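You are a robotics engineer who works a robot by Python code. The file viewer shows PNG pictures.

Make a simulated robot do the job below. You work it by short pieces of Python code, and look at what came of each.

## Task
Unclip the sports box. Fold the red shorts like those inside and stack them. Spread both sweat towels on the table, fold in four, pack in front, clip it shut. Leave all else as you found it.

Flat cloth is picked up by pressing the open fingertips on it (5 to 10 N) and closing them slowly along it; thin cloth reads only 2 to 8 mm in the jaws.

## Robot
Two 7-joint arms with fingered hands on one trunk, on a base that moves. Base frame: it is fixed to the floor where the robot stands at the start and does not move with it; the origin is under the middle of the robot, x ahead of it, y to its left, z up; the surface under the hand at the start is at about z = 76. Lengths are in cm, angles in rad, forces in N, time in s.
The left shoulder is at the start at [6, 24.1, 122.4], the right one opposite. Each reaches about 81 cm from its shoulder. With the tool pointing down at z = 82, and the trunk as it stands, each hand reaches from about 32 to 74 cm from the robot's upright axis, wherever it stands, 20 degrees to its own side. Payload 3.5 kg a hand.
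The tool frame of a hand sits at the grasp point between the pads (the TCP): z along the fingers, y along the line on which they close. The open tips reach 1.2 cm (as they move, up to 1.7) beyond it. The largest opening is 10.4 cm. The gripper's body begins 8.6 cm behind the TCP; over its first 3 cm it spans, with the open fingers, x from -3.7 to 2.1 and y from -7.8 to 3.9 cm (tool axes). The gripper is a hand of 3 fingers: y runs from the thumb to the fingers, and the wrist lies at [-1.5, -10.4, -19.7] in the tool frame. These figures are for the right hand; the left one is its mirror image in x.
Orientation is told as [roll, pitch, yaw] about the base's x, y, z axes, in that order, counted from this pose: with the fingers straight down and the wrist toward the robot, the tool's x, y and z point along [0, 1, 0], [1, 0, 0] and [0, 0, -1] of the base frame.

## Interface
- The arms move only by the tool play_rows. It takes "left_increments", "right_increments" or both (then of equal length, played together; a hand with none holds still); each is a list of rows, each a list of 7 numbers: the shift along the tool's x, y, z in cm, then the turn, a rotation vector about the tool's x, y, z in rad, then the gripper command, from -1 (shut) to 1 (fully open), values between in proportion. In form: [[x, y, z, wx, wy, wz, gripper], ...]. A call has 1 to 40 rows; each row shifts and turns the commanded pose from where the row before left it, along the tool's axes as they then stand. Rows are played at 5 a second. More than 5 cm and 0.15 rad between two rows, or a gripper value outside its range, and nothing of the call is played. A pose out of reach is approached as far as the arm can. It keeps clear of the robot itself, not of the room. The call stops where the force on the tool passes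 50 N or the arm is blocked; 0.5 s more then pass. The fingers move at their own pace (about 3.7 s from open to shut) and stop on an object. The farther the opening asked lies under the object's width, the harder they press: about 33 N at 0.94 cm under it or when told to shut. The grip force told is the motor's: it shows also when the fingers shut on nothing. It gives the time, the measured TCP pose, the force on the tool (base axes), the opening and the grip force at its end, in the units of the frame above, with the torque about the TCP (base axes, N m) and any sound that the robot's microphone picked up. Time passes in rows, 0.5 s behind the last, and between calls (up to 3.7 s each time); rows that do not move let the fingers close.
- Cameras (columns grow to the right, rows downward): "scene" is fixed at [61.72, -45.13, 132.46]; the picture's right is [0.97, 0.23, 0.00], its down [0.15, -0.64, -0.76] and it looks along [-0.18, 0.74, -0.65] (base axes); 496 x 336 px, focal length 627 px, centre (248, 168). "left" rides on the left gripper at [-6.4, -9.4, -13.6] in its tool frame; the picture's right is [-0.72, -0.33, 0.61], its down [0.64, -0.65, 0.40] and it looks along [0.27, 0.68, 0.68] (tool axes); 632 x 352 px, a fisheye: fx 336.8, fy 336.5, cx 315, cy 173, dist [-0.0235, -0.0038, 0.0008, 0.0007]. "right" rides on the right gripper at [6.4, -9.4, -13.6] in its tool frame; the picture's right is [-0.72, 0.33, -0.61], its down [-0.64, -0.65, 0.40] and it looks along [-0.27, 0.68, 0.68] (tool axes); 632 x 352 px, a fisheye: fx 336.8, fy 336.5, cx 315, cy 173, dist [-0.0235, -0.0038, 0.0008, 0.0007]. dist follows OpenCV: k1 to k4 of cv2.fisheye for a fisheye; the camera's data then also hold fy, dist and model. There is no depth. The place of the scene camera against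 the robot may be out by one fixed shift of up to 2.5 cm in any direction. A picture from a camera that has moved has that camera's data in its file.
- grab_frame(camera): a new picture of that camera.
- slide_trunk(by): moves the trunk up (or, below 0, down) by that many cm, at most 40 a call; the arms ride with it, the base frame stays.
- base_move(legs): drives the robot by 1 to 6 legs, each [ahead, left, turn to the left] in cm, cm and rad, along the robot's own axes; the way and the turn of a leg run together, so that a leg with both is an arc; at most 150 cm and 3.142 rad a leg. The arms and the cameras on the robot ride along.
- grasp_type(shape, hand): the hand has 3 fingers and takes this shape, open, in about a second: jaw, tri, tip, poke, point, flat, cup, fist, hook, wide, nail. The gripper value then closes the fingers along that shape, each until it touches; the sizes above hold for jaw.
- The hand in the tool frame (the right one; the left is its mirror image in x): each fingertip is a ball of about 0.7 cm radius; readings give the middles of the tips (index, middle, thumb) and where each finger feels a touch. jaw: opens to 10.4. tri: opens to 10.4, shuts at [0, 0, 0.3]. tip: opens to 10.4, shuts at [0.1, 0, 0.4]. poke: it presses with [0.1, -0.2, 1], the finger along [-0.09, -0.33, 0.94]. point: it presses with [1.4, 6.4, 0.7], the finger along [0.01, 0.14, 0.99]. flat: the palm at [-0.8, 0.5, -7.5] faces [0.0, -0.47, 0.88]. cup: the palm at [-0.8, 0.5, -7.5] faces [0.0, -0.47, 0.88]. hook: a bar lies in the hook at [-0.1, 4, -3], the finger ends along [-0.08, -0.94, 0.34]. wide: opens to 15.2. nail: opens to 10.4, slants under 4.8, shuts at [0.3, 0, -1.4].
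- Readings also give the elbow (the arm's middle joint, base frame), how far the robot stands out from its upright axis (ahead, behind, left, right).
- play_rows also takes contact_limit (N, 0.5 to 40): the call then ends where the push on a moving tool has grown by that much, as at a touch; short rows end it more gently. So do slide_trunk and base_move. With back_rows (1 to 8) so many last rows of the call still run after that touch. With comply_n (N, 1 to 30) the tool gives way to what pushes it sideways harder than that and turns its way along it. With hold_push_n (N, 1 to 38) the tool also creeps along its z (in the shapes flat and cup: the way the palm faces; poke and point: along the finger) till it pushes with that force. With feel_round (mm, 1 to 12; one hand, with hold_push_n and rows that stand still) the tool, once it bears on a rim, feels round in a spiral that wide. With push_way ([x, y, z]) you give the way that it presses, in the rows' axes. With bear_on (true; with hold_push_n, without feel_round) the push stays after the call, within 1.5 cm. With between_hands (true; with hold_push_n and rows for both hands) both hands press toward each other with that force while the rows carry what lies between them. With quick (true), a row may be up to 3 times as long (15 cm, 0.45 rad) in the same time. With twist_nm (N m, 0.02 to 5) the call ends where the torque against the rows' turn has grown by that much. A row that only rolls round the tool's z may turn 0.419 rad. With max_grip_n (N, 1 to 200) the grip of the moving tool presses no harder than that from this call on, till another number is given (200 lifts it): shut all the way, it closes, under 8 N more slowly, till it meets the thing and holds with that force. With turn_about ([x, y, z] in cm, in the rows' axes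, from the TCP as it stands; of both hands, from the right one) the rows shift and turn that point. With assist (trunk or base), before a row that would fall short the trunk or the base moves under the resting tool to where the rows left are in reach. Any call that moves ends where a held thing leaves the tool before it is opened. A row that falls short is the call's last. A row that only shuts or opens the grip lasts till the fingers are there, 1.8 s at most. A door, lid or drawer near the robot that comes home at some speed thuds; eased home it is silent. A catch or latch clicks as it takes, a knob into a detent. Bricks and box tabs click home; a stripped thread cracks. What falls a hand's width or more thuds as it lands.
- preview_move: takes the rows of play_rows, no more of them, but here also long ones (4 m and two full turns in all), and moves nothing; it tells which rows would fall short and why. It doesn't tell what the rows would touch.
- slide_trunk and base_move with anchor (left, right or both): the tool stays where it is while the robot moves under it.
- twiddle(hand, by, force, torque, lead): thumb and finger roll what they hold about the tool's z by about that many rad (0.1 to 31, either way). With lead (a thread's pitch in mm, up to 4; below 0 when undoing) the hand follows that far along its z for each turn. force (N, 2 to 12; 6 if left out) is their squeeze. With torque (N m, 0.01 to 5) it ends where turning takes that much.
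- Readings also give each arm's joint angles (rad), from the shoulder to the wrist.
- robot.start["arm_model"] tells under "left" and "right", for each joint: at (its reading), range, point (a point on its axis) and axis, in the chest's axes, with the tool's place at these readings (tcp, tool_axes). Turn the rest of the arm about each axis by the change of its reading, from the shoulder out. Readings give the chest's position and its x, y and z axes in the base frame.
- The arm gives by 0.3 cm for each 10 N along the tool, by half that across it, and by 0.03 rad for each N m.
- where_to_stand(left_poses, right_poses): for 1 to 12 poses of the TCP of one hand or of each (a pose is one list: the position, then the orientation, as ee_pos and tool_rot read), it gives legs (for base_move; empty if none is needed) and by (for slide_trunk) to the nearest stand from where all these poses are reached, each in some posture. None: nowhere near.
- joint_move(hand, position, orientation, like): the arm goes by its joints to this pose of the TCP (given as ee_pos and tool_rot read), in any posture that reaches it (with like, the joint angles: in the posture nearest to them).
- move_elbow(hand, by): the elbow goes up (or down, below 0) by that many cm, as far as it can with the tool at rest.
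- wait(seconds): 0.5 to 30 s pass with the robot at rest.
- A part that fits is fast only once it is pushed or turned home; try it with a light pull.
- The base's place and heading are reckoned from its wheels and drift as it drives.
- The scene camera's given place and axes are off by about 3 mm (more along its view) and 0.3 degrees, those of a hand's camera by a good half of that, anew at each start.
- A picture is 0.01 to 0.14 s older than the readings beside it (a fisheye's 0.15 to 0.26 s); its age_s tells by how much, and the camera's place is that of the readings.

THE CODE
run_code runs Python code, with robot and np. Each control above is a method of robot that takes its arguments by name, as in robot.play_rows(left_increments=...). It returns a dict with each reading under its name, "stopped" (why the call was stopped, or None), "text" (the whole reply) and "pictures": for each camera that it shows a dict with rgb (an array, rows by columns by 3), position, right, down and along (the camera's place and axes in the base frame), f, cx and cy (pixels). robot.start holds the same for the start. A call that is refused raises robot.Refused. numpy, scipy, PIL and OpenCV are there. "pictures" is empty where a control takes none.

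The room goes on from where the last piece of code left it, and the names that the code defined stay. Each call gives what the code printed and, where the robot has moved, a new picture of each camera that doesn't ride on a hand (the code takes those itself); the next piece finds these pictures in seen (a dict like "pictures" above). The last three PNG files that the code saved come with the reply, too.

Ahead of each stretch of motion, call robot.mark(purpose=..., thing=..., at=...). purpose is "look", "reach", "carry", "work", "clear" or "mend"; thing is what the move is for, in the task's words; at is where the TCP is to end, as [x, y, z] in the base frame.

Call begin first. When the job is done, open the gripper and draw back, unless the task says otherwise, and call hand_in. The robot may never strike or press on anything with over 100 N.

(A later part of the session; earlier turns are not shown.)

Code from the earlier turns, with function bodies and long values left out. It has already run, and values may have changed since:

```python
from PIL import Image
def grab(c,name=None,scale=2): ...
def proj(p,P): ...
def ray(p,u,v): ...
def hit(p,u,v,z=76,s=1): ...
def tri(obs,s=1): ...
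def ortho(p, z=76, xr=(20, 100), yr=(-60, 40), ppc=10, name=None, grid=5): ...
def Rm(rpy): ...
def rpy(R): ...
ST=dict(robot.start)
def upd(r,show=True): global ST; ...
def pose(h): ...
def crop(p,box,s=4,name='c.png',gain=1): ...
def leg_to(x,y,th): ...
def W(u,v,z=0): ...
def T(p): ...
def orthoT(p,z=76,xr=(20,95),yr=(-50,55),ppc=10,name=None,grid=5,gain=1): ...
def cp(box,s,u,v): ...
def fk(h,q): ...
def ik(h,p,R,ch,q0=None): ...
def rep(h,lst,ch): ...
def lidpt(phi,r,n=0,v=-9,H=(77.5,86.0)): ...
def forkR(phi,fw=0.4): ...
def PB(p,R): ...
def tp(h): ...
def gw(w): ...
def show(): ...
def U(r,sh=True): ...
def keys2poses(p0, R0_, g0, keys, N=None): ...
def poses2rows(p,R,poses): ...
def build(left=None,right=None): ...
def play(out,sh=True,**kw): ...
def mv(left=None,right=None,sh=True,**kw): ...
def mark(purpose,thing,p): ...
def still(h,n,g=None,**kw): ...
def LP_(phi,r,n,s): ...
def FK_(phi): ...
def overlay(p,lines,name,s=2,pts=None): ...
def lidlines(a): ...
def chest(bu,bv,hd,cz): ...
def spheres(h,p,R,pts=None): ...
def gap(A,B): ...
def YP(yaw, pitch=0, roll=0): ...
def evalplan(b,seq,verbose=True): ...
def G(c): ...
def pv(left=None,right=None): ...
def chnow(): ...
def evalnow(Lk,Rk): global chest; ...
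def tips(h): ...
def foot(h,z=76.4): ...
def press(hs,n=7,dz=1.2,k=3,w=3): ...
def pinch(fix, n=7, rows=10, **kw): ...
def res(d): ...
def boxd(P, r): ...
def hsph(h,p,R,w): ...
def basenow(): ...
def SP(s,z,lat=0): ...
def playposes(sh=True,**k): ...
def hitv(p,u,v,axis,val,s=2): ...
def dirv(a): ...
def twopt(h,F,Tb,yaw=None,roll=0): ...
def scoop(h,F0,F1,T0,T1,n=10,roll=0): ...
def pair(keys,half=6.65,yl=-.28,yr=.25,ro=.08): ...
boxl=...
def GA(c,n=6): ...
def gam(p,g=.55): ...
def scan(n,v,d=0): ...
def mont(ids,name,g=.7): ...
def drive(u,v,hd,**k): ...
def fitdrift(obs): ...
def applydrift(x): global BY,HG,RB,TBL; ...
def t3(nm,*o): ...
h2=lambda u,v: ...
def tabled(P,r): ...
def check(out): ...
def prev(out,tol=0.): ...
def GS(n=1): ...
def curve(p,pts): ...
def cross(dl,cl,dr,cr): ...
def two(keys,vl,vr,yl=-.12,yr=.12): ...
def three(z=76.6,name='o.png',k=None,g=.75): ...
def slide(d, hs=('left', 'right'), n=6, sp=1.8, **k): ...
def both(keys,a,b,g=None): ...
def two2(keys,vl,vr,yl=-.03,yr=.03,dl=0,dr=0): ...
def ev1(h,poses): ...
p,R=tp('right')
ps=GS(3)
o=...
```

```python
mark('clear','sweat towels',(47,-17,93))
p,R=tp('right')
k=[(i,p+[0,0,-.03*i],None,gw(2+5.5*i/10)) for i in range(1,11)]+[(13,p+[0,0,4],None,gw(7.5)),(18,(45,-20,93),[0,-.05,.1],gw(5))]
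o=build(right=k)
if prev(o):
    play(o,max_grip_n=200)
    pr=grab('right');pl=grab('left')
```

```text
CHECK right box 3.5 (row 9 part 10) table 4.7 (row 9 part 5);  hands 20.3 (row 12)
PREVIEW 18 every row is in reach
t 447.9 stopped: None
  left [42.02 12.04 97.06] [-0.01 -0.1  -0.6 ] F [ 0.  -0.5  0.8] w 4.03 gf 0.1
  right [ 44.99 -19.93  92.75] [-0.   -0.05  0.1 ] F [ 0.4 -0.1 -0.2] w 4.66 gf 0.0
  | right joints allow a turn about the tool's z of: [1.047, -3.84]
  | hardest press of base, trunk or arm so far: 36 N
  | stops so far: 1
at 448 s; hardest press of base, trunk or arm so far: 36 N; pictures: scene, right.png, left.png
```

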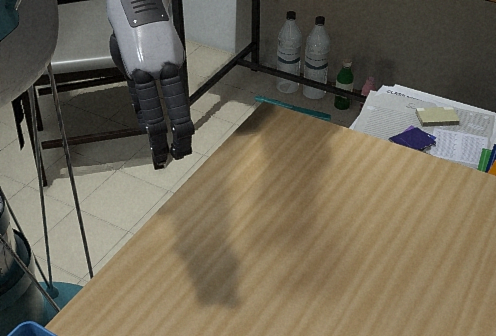

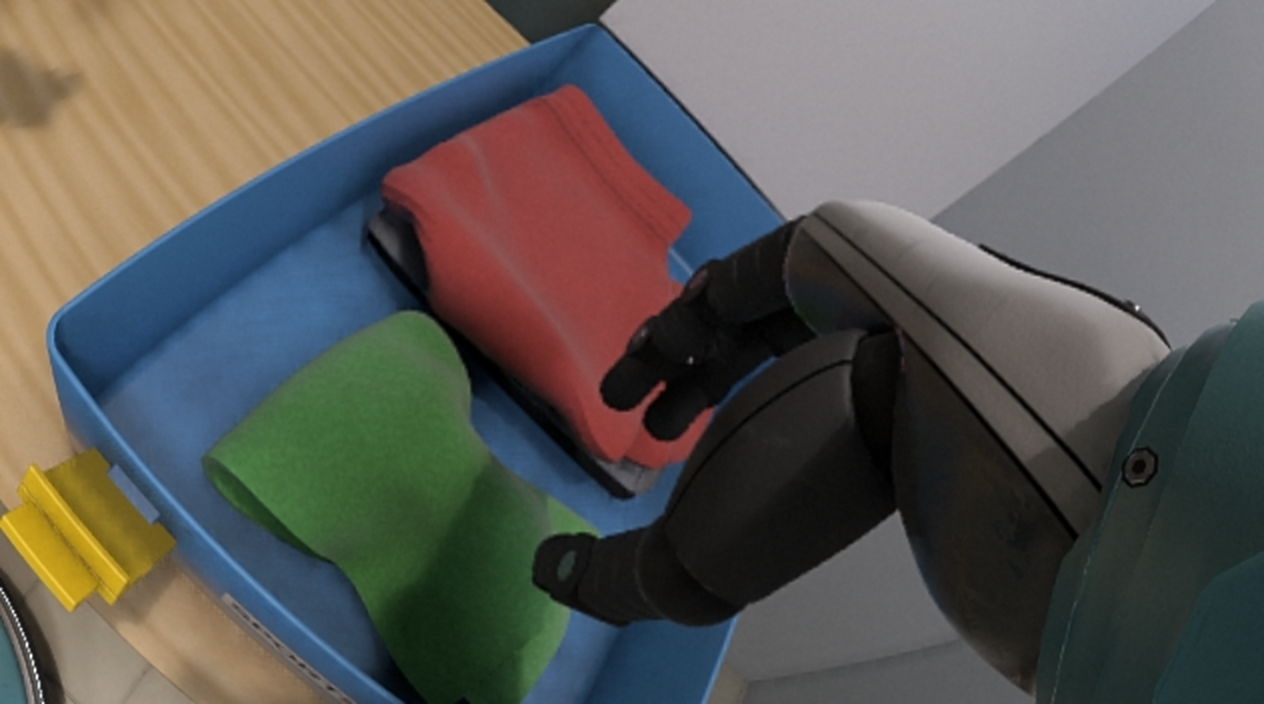

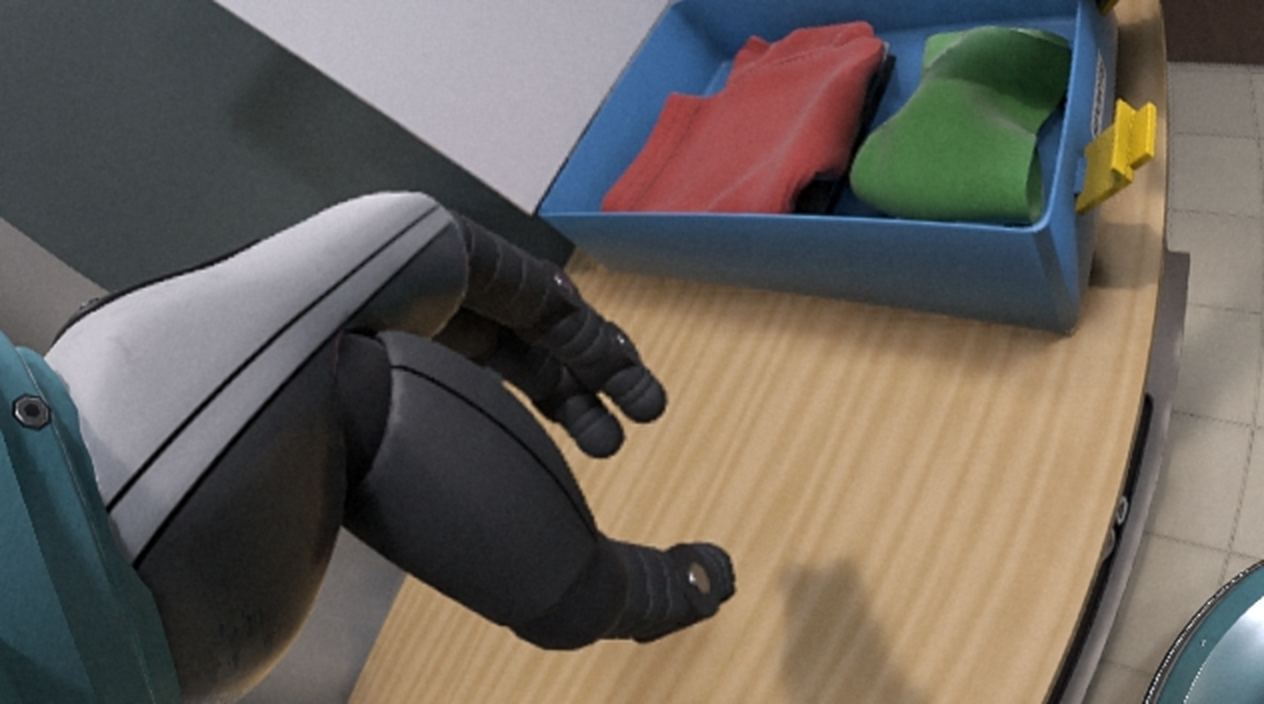

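```python
pr=GA('right',8);pl=GA('left',8)
crop(gam(pr,.55),(80,130,320,352),5,'c1.png');crop(gam(pl,.55),(400,0,580,130),7,'c2.png')
a=orthoT(gam(pl,.6),79,(35,62),(-35,-2),20);b=orthoT(gam(pr,.6),79,(35,62),(-35,-2),20);Image.fromarray(np.hstack([a,b])).save('o.png')
```

```text
at 448 s; hardest press of base, trunk or arm so far: 36 N; pictures: c1.png, c2.png, o.png
```

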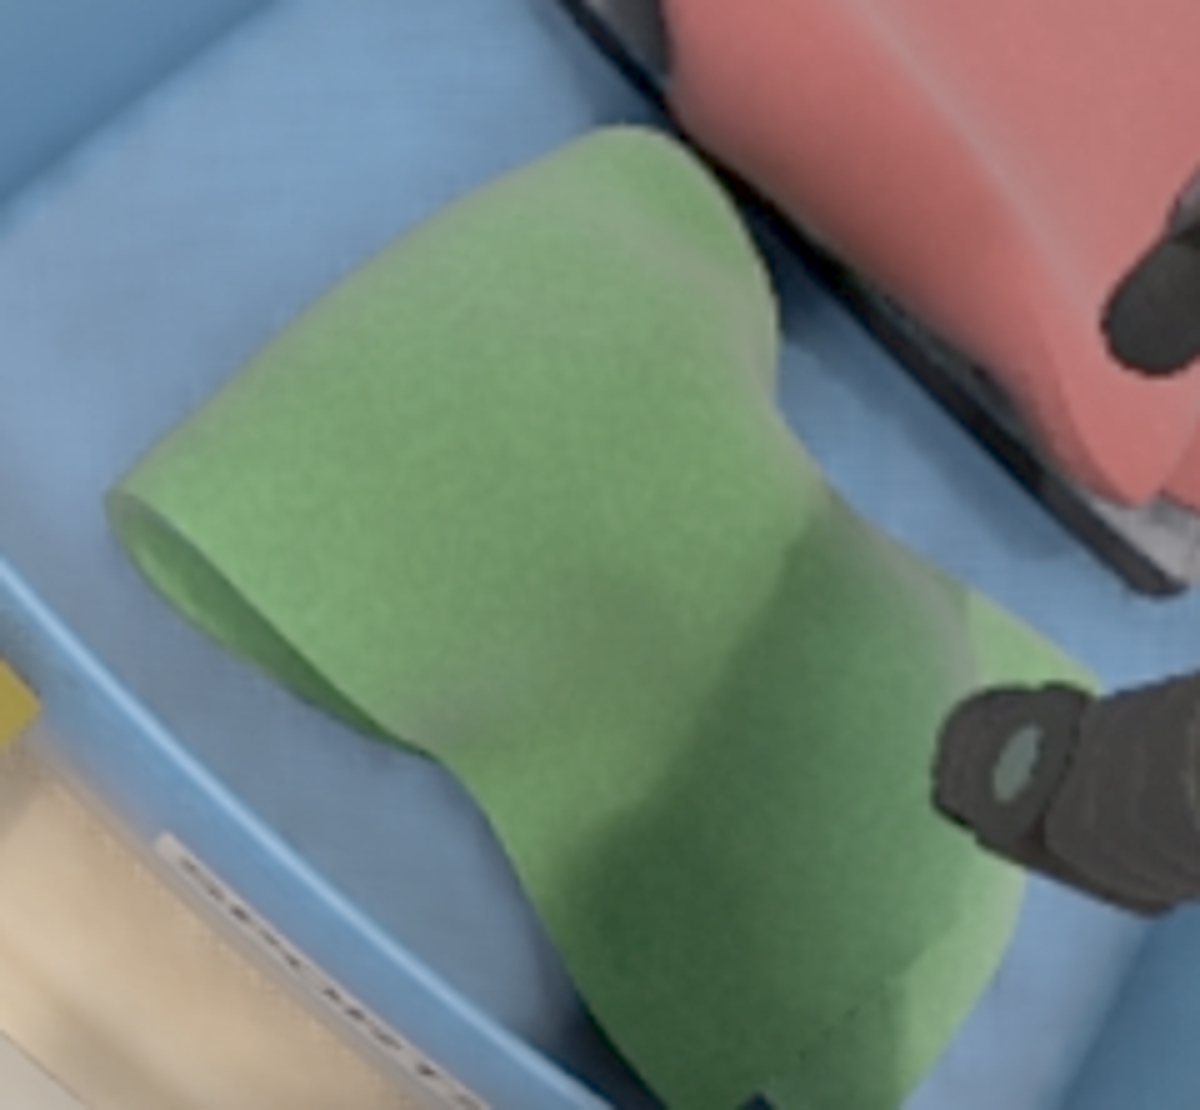

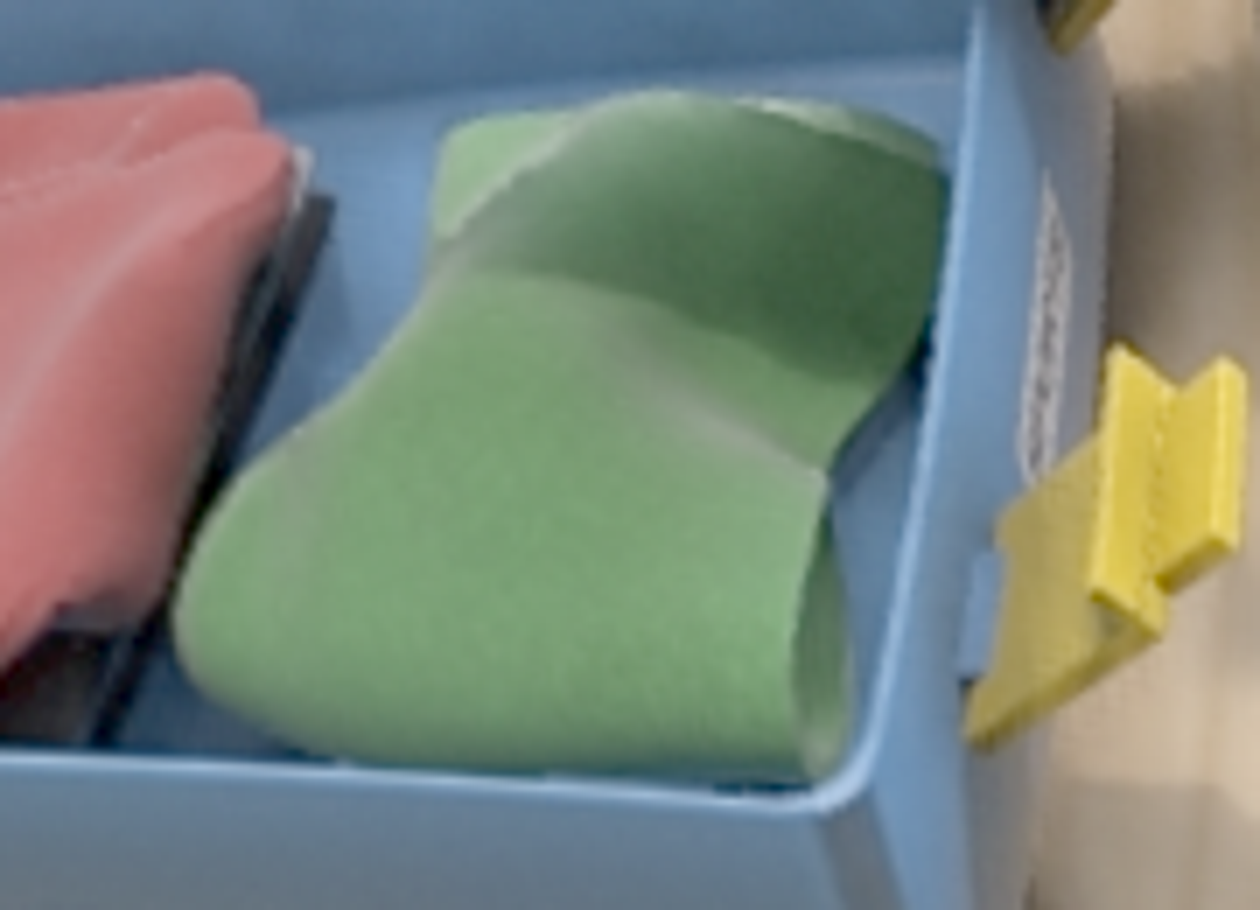

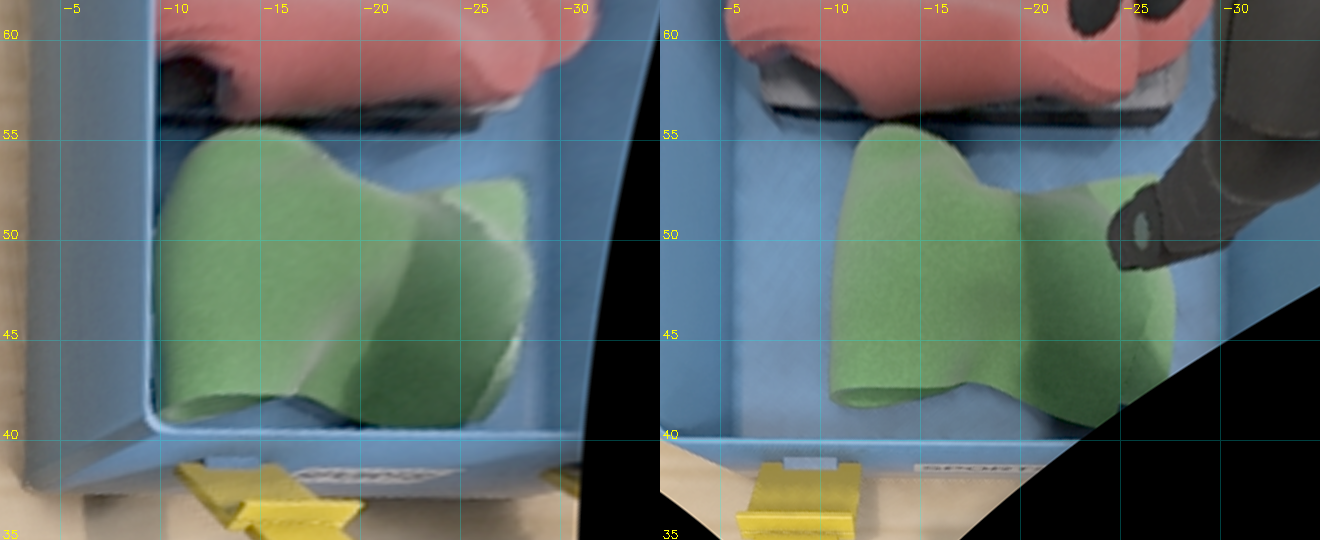

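```python
t3('shadow top',(pr,*cp((80,130),5,820,510)),(pl,*cp((400,0),7,465,270)))
t3('near mid',(pr,*cp((80,130),5,430,755)),(pl,*cp((400,0),7,828,478)))
t3('near left',(pr,*cp((80,130),5,108,495)),(pl,*cp((400,0),7,810,775)))
mark('work','sweat towels',(47.3,-20.5,79))
o=build(right=[(4,(47.2,-20.5,85),[0,0,0],gw(2.5)),(7,(47.3,-20.5,80.3),[0,0,0],gw(2.5))])
if prev(o):
    play(o,False);press(('right',),3,dz=.9,k=3,w=3)
    pr=grab('right');pl=grab('left')
```

```text
shadow top [ 49.4 -19.3  82.2] [0.25, 0.25]
near mid [ 42.7 -17.3  78.4] [0.27, 0.27]
near left [ 42.  -10.5  78.4] [0.32, 0.32]
CHECK right box 3.6 (row 6 part 10) table 5.9 (row 6 part 5);  hands 21.6 (row 3)
PREVIEW 7 every row is in reach
  | right joints allow a turn about the tool's z of: [2.443, -0.524]
  | hardest press of base, trunk or arm so far: 36 N
  | stops so far: 1
t 451.2 stopped: None
  left [42.01 12.03 97.07] [-0.  -0.1 -0.6] F [-0.   0.4  0.5] w 4.03 gf 0.1
  right [ 47.32 -20.5   79.74] [ 0. -0. -0.] F [ 0.2 -0.9  2.7] w 2.37 gf 0.0
  | left_mean force: [0.14, 0.21, 0.55]
  | right_mean force: [0.09, -0.81, 2.84]
  | right joints allow a turn about the tool's z of: [1.571, -0.524]
  | hardest press of base, trunk or arm so far: 36 N
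  | stops so far: 1
at 451 s; hardest press of base, trunk or arm so far: 36 N; pictures: scene, right.png, left.png
```

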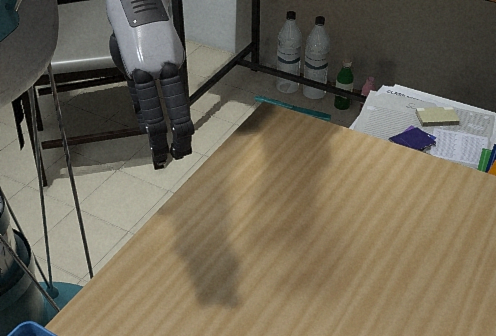

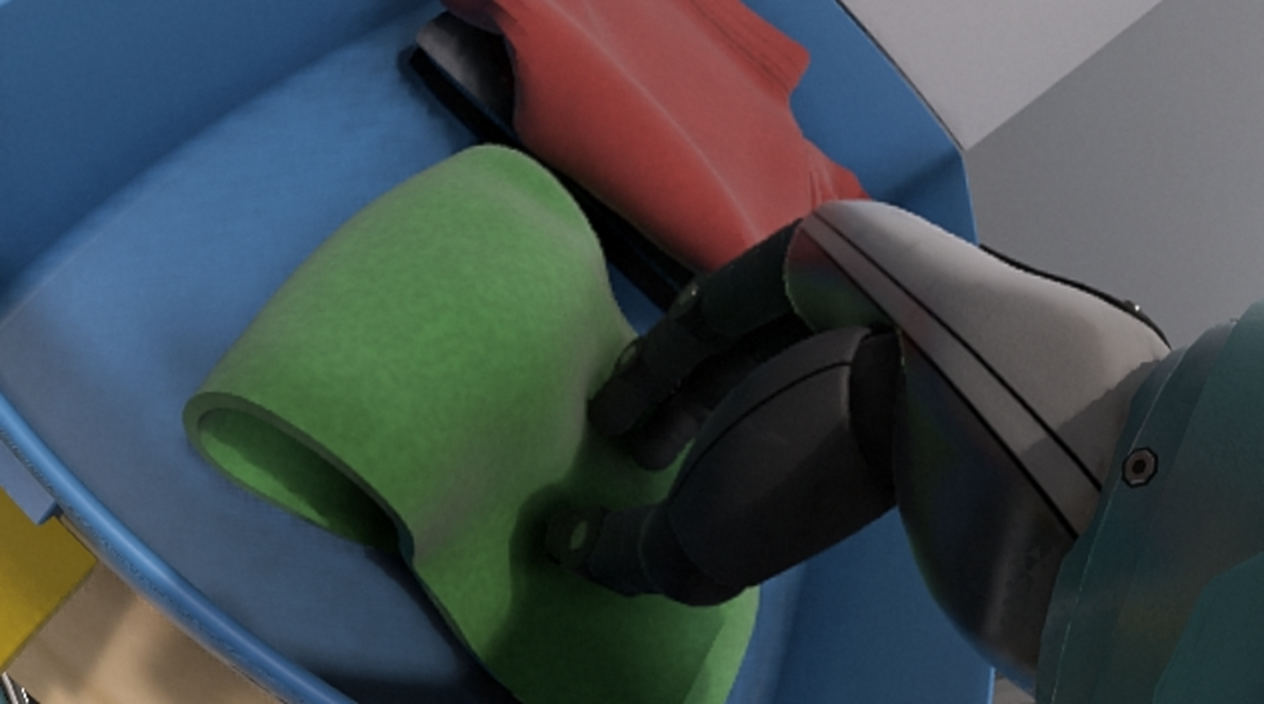

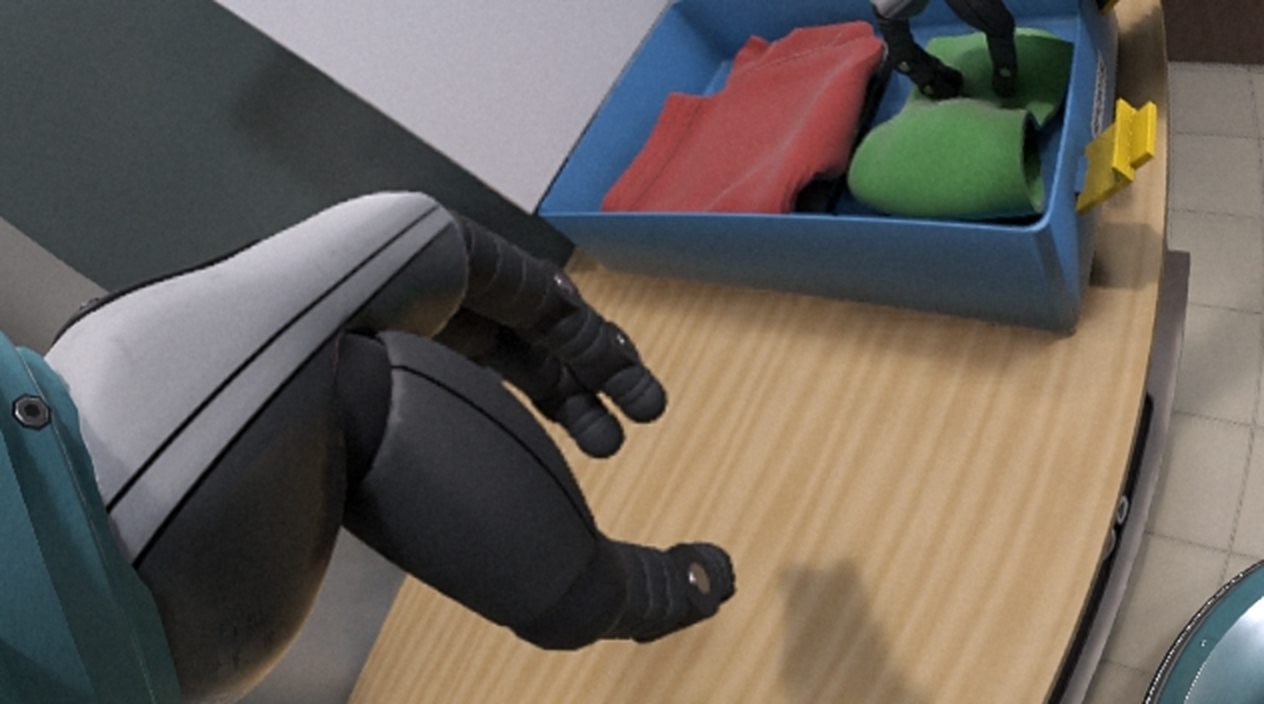

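```python
prA=GA('right',8);plA=GA('left',8)
mark('work','sweat towels',(47.5,-14,80))
mv(right=[(4,(47.3,-18.5,86.5),[0,0,0],gw(6))])
prB=GA('right',8);plB=GA('left',8)
crop(gam(prA,.5),(0,0,320,240),4,'c1.png');crop(gam(prB,.5),(0,40,320,352),4,'c2.png');crop(gam(plB,.5),(330,0,590,130),5,'o.png')
```

```text
t 452.5 stopped: None
  left [42.01 12.03 97.07] [-0.  -0.1 -0.6] F [0.1 0.3 0.7] w 4.03 gf 0.1
  right [ 47.26 -18.52  86.44] [-0.    0.01  0.  ] F [ 0.1  0.1 -1. ] w 6.03 gf 0.1
  | right joints allow a turn about the tool's z of: [2.094, -3.665]
  | hardest press of base, trunk or arm so far: 36 N
  | stops so far: 1
at 453 s; hardest press of base, trunk or arm so far: 36 N; pictures: scene, c1.png, c2.png, o.png
```

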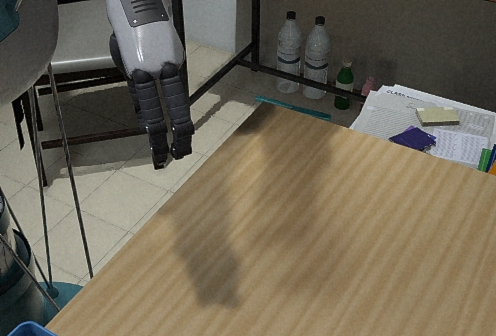

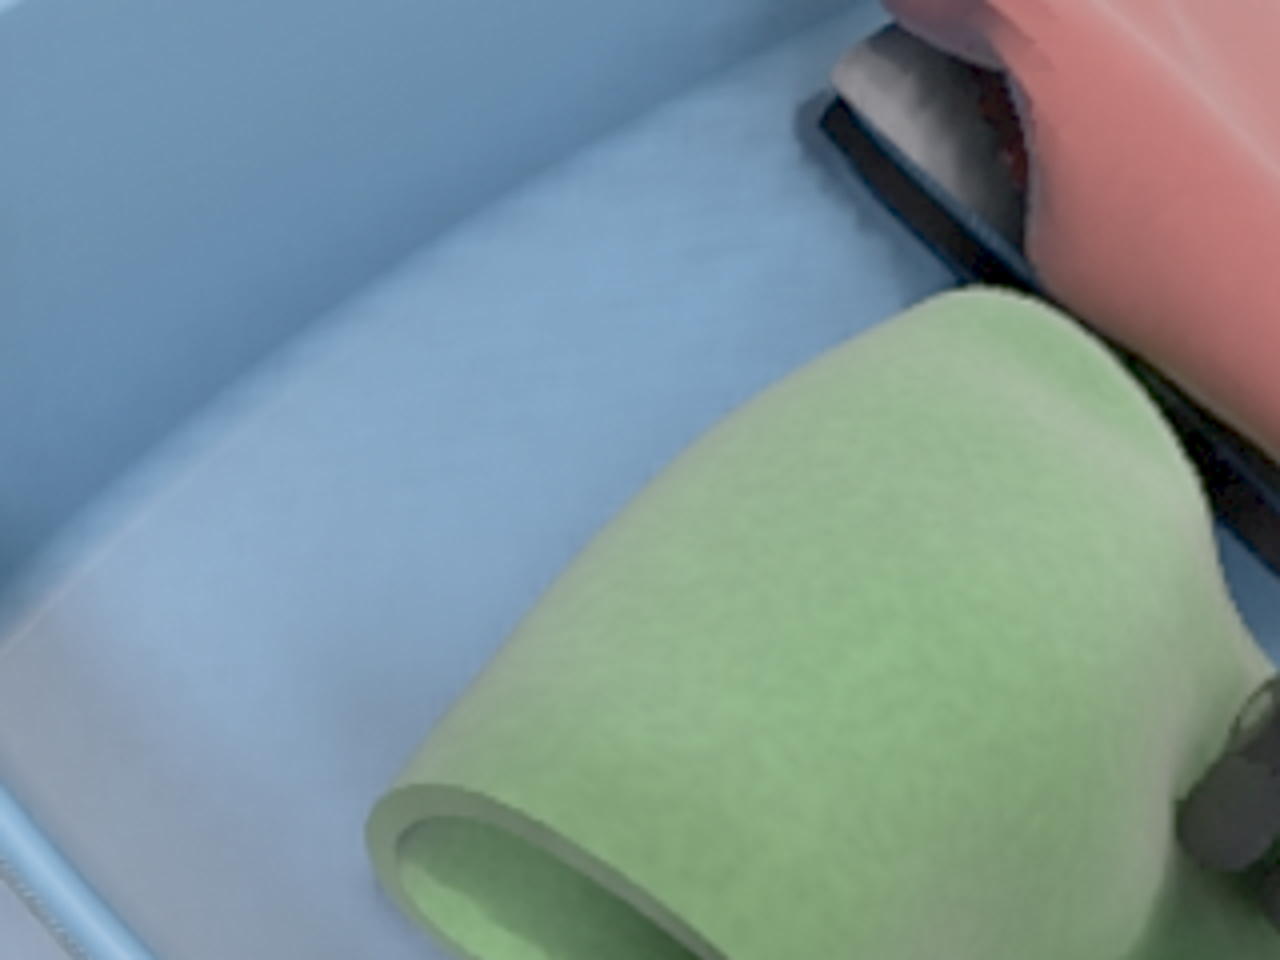

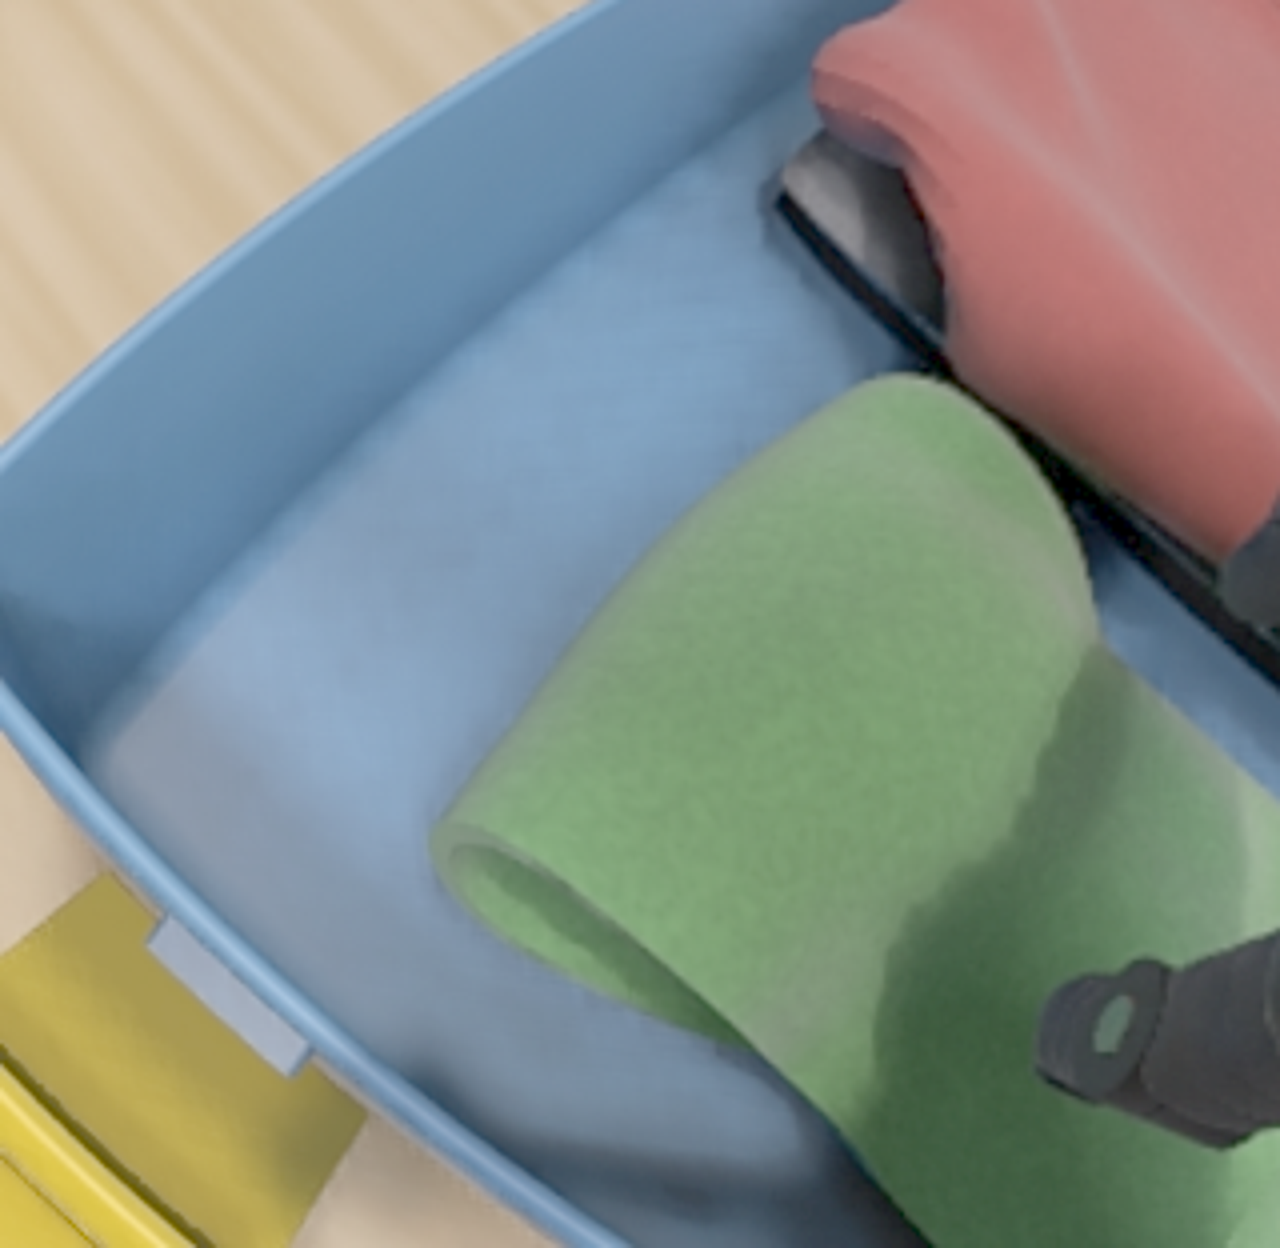

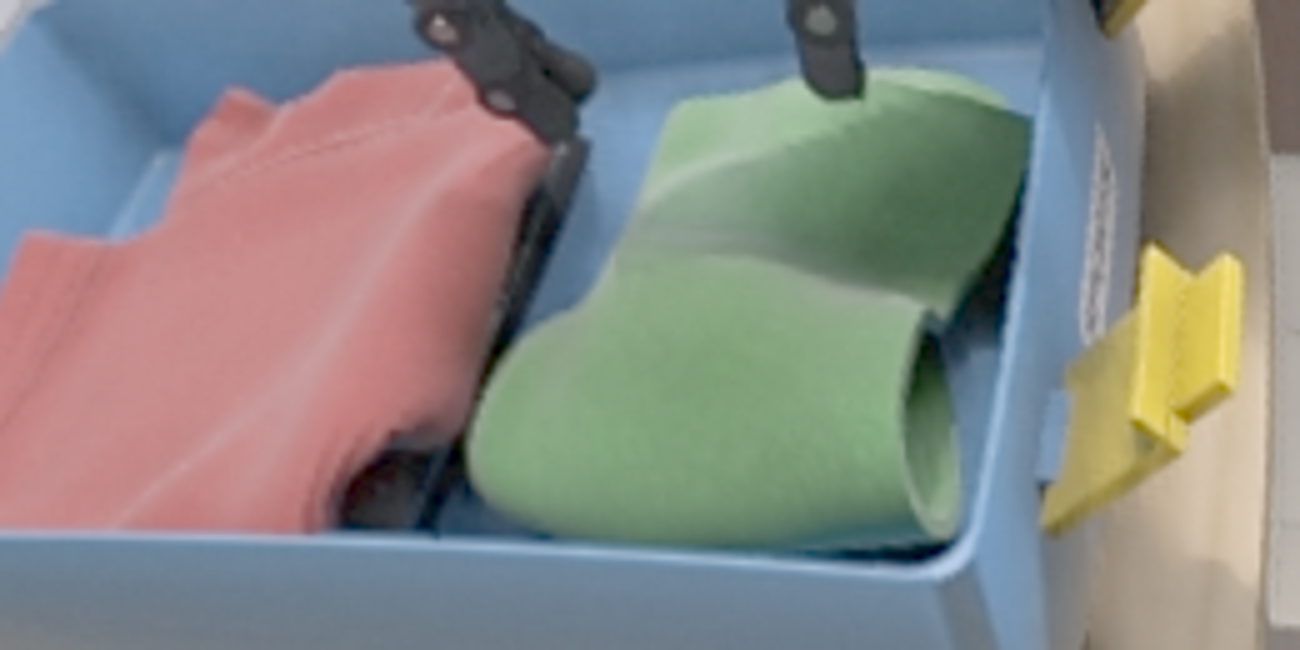

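```python
A=lambda u,v:cp((0,0),4,u,v);Bq=lambda u,v:cp((0,40),4,u,v)
t3('black corner',(prA,*A(818,122)),(prB,*Bq(775,200)))
t3('grey corner',(prA,*A(833,78)),(prB,*Bq(782,172)))
t3('roll corner',(prA,*A(367,830)),(prB,*Bq(432,848)))
for z in (76.3,76.8,77.3): print(z,[T(hit(prA,*A(*q),z)).round(1)[:2] for q in [(650,120),(300,345),(30,600)]],[T(hit(prB,*Bq(*q),z)).round(1)[:2] for q in [(700,155),(400,410),(110,710)]],[T(hit(plB,*cp((330,0),5,*q),z)).round(1)[:2] for q in [(620,75),(1030,45)]])
print(boxl())
```

```text
black corner [59.6 -6.7 75.8] [0.01, 0.01]
grey corner [59.  -6.6 77.3] [0.04, 0.04]
roll corner [ 43.2 -10.5  74.7] [0.07, 0.07]
76.3 [array([55.8, -4.9]), array([47.3, -4.8]), array([41.6, -5.1])] [array([58.6, -4.7]), array([48.7, -4.7]), array([40.5, -4.5])] [array([ 57.5, -33. ]), array([ 41.8, -32.6])]
76.8 [array([55.3, -5.2]), array([47. , -5.1]), array([41.5, -5.3])] [array([58.2, -4.9]), array([48.5, -4.8]), array([40.4, -4.7])] [array([ 57.1, -32.3]), array([ 41.6, -31.9])]
77.3 [array([54.7, -5.5]), array([46.8, -5.3]), array([41.4, -5.6])] [array([57.7, -5. ]), array([48.3, -5. ]), array([40.4, -4.9])] [array([ 56.6, -31.6]), array([ 41.4, -31.2])]
[array([37.98535482, -4.73816746, 85.8       ]), array([79.77850309, -5.49497503, 85.8       ]), array([ 79.29689827, -32.09061484,  85.8       ]), array([ 37.50375   , -31.33380726,  85.8       ]), array([37.98535482, -4.73816746, 85.8       ])]
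at 453 s; hardest press of base, trunk or arm so far: 36 N; pictures: none, as the robot has not moved
```

```python
o=build(right=[(3,(48,-16.5,82),[0,0,0],gw(5.5)),(5,(48,-15.3,80.3),[0,0,0],gw(5.5)),(8,(48,-12.3,80.2),[0,0,0],gw(5.5)),(11,(47.6,-12.5,85),[0,0,0],gw(5.5)),(16,(44,-22,94),[0,.0,.25],gw(5))])
if prev(o):
    play(o)
    pr=GA('right',6);pl=GA('left',6)
    crop(gam(pr,.55),(0,60,360,352),3,'c1.png');crop(gam(pl,.55),(400,0,580,130),7,'c2.png')
    a=orthoT(gam(pl,.6),79.3,(35,62),(-35,-2),20);b=orthoT(gam(pr,.6),79.3,(35,62),(-35,-2),20);Image.fromarray(np.hstack([a,b])).save('o.png')
```

```text
CHECK right box 3.5 (row 7 part 10) table 5.9 (row 7 part 5);  hands 14.0 (row 10)
PREVIEW 16 every row is in reach
t 456.2 stopped: None
  left [42.04 12.05 97.04] [-0.01 -0.1  -0.6 ] F [ 0.2 -0.3  0.4] w 4.03 gf 0.1
  right [ 43.92 -21.93  94.05] [-0.   -0.01  0.25] F [ 0.2  0.6 -0.2] w 5.0 gf 0.0
  | right joints allow a turn about the tool's z of: [1.222, -3.665]
  | hardest press of base, trunk or arm so far: 36 N
  | stops so far: 1
at 456 s; hardest press of base, trunk or arm so far: 36 N; pictures: scene, c1.png, c2.png, o.png
```

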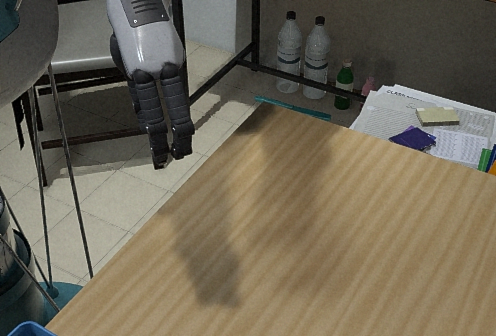

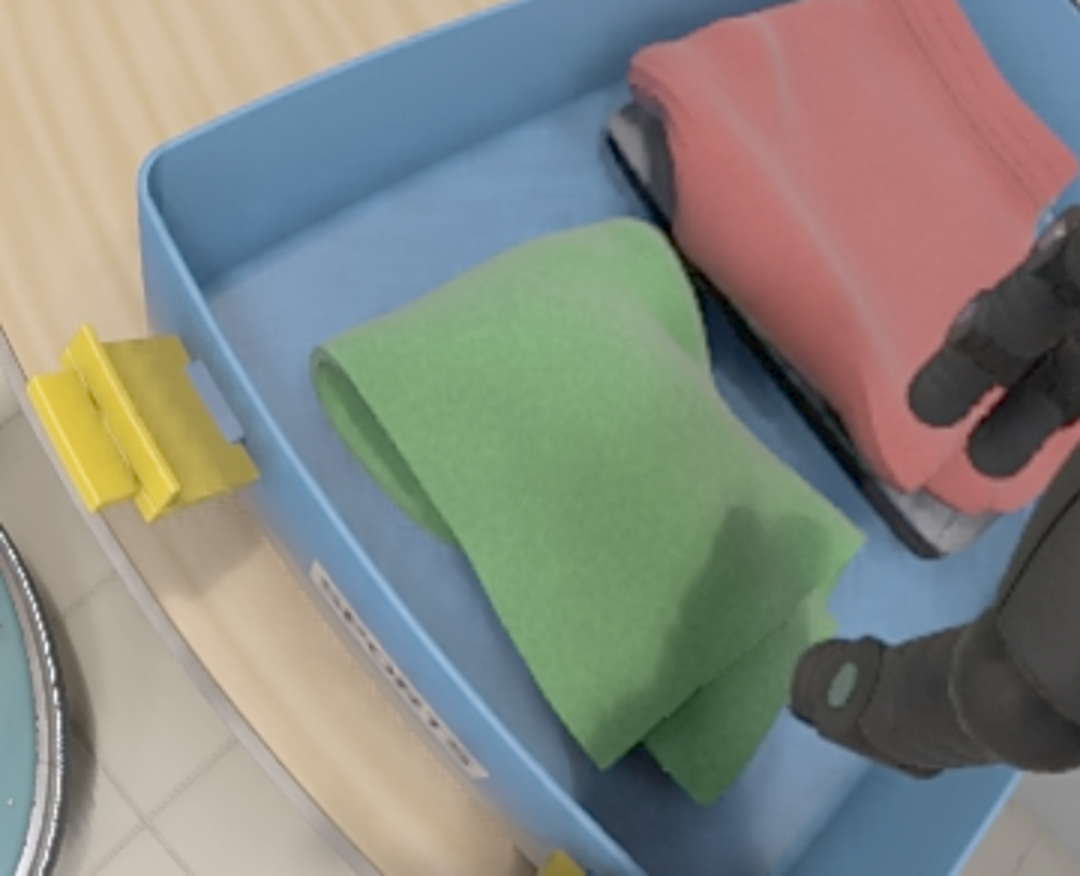

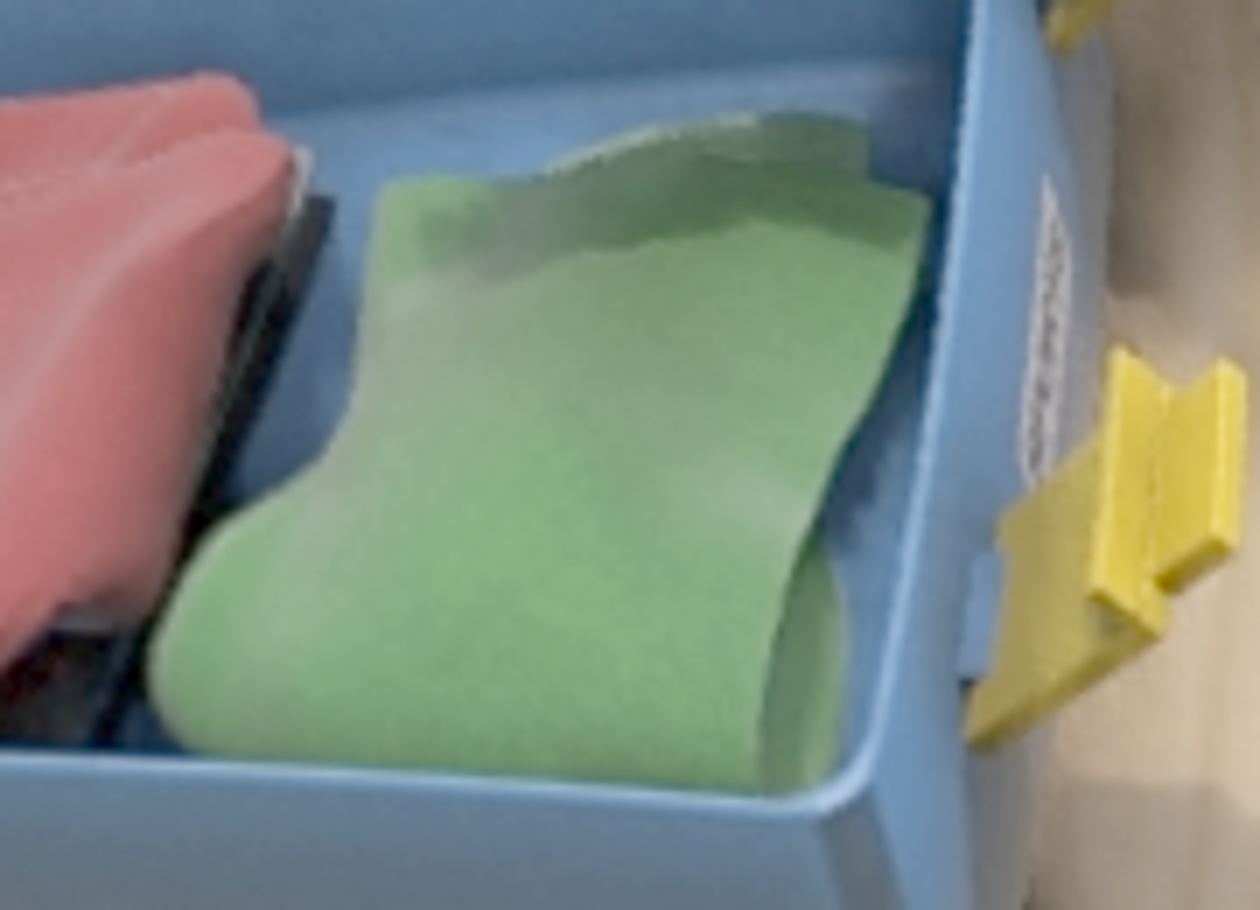

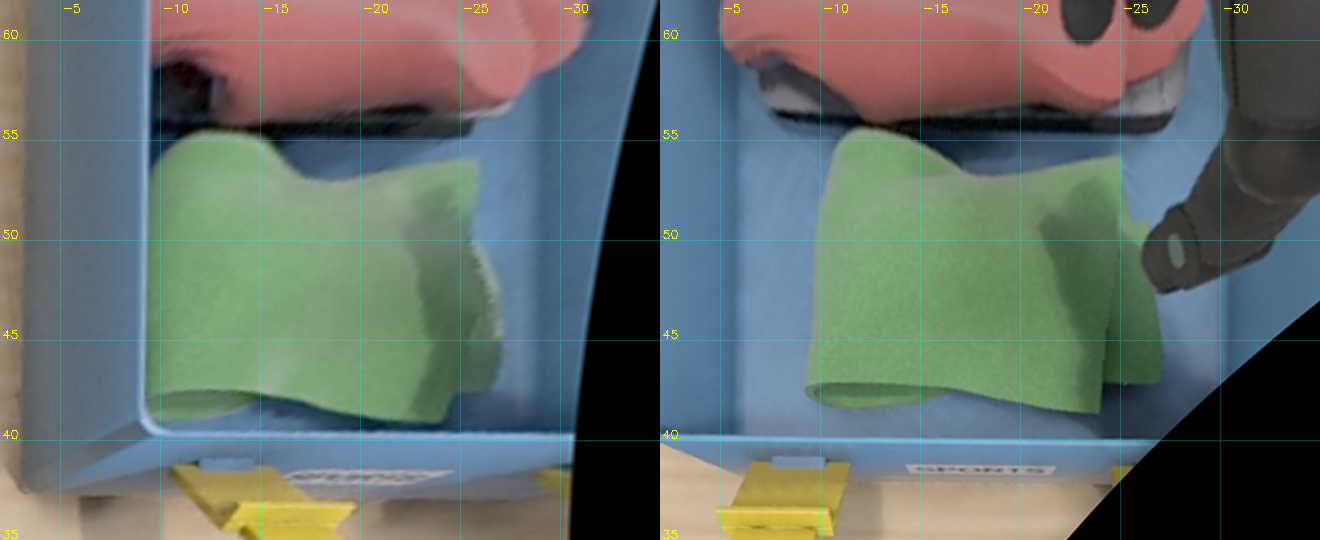

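```python
mark('mend','sweat towels',(46.8,-22.8,79))
o=build(right=[(4,(46.6,-22.8,85),[0,0,.05],gw(4.6)),(7,(46.8,-22.8,80.1),[0,0,0],gw(4.6))])
if prev(o):
    play(o,False);press(('right',),6,dz=1.2,k=3,w=3)
    pr=grab('right');pl=grab('left')
```

```text
CHECK right box 2.6 (row 6 part 10) table 5.7 (row 6 part 5);  hands 24.4 (row 5)
PREVIEW 7 every row is in reach
  | right joints allow a turn about the tool's z of: [2.443, -0.524]
  | hardest press of base, trunk or arm so far: 36 N
  | stops so far: 1
t 460.1 stopped: None
  left [41.99 12.04 97.08] [-0.  -0.1 -0.6] F [ 0.1 -0.3 -0.1] w 4.03 gf 0.1
  right [ 46.86 -22.89  79.21] [-0.  0.  0.] F [-0.7 -0.4  6.1] w 4.62 gf 0.1
  | left_mean force: [-0.2, -0.29, -0.03]
  | right_mean force: [-0.4, -0.22, 5.52]
  | right joints allow a turn about the tool's z of: [1.745, -0.524]
  | hardest press of base, trunk or arm so far: 36 N
  | stops so far: 1
at 460 s; hardest press of base, trunk or arm so far: 36 N; pictures: scene, right.png, left.png
```

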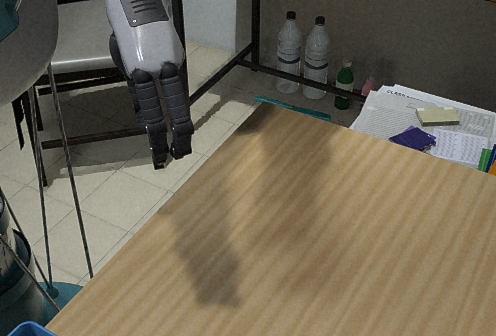

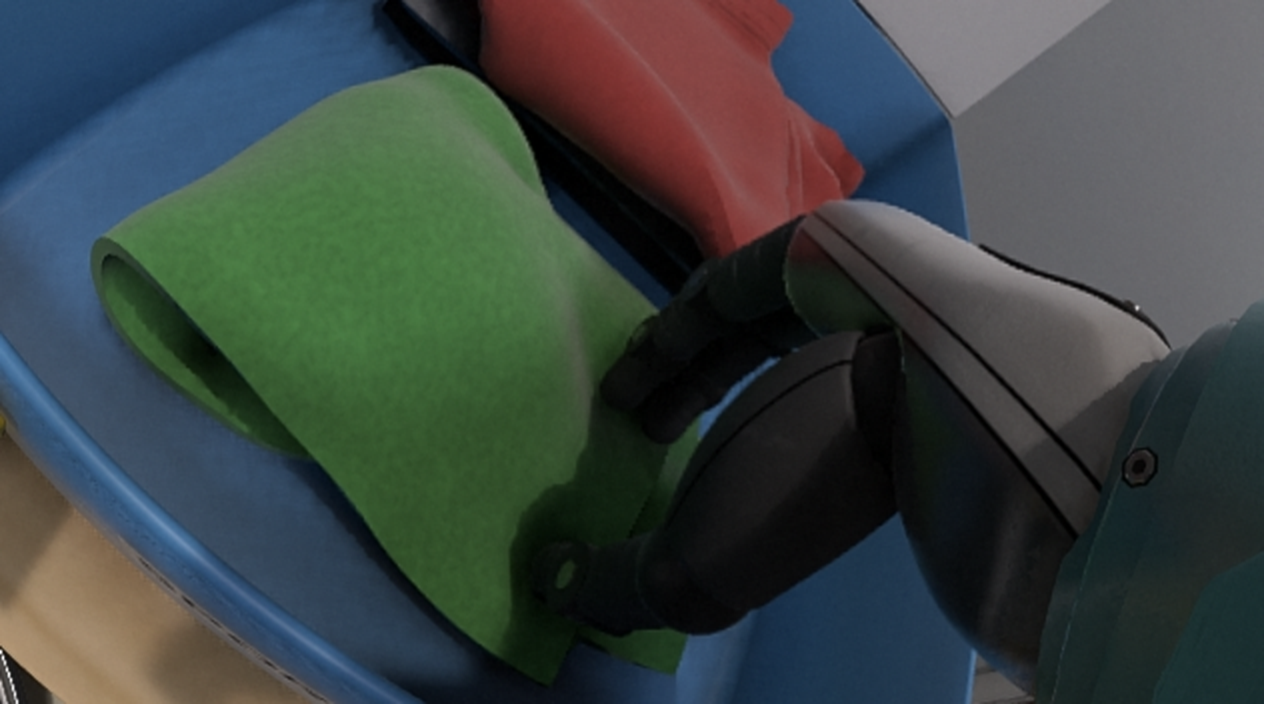

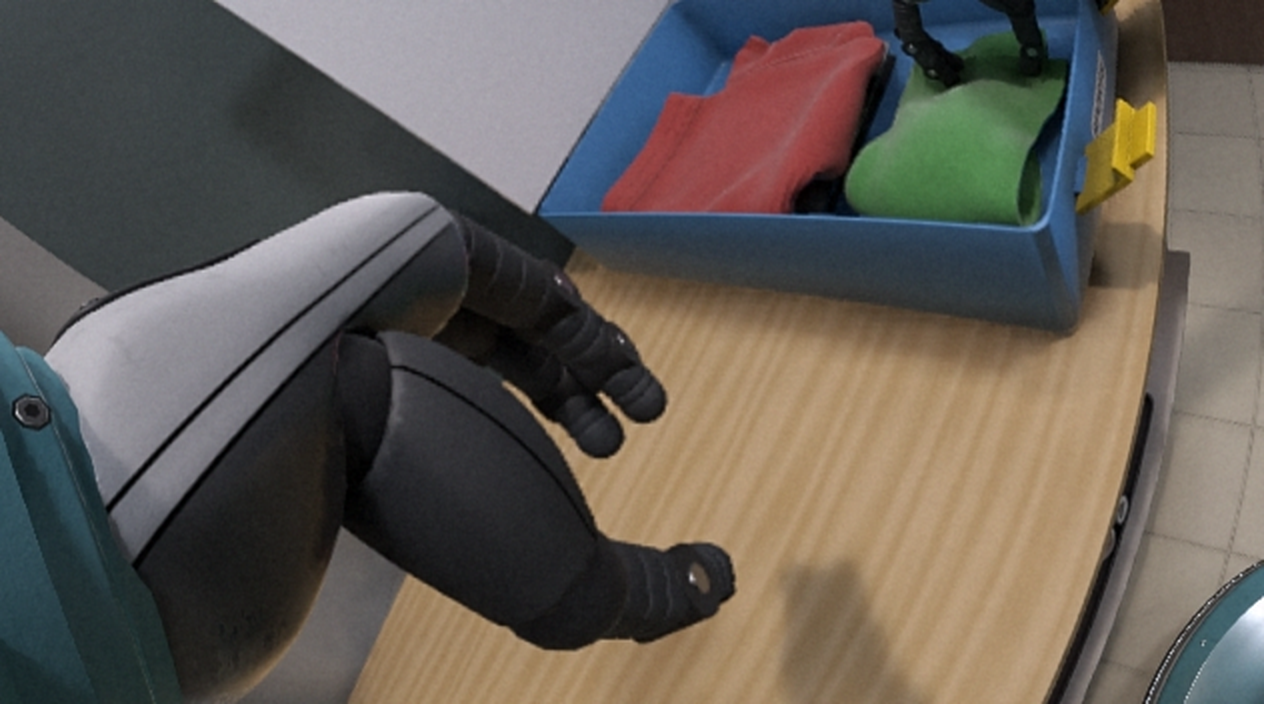

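```python
pinch({'right':0},n=4,rows=10,max_grip_n=15)
mark('mend','sweat towels',(47,-18,90))
mv(right=[(3,(46.9,-22,83.5),None,-1),(7,(47,-18.5,90),None,-1)])
pr=GA('right',3);pl=GA('left',3)
crop(gam(pr,.6),(0,0,632,352),2,'c1.png');crop(gam(pl,.55),(380,0,600,130),6,'c2.png')
```

```text
t 463.4 stopped: None
  left [42.01 12.03 97.07] [-0.01 -0.1  -0.6 ] F [-0.2 -0.3 -0.1] w 4.03 gf 0.0
  right [ 46.94 -22.83  79.31] [-0.  0. -0.] F [ 2.6 -1.4  4.8] w 1.44 gf 14.5
  | left_mean force: [-0.18, -0.26, -0.04]
  | right_mean force: [1.5, -1.24, 4.2]
  | right joints allow a turn about the tool's z of: [1.745, -0.524]
  | hardest press of base, trunk or arm so far: 36 N
  | stops so far: 1
t 465.4 stopped: None
  left [42.03 12.05 97.07] [-0.  -0.1 -0.6] F [-0.1 -0.4  0.1] w 4.03 gf 0.1
  right [ 46.88 -18.49  89.77] [-0.    0.01 -0.  ] F [ 0.4 -0.2 -0.7] w 1.29 gf 15.0
  | right joints allow a turn about the tool's z of: [1.047, -3.84]
  | hardest press of base, trunk or arm so far: 36 N
  | stops so far: 1
at 467 s; hardest press of base, trunk or arm so far: 36 N; pictures: scene, c1.png, c2.png
```

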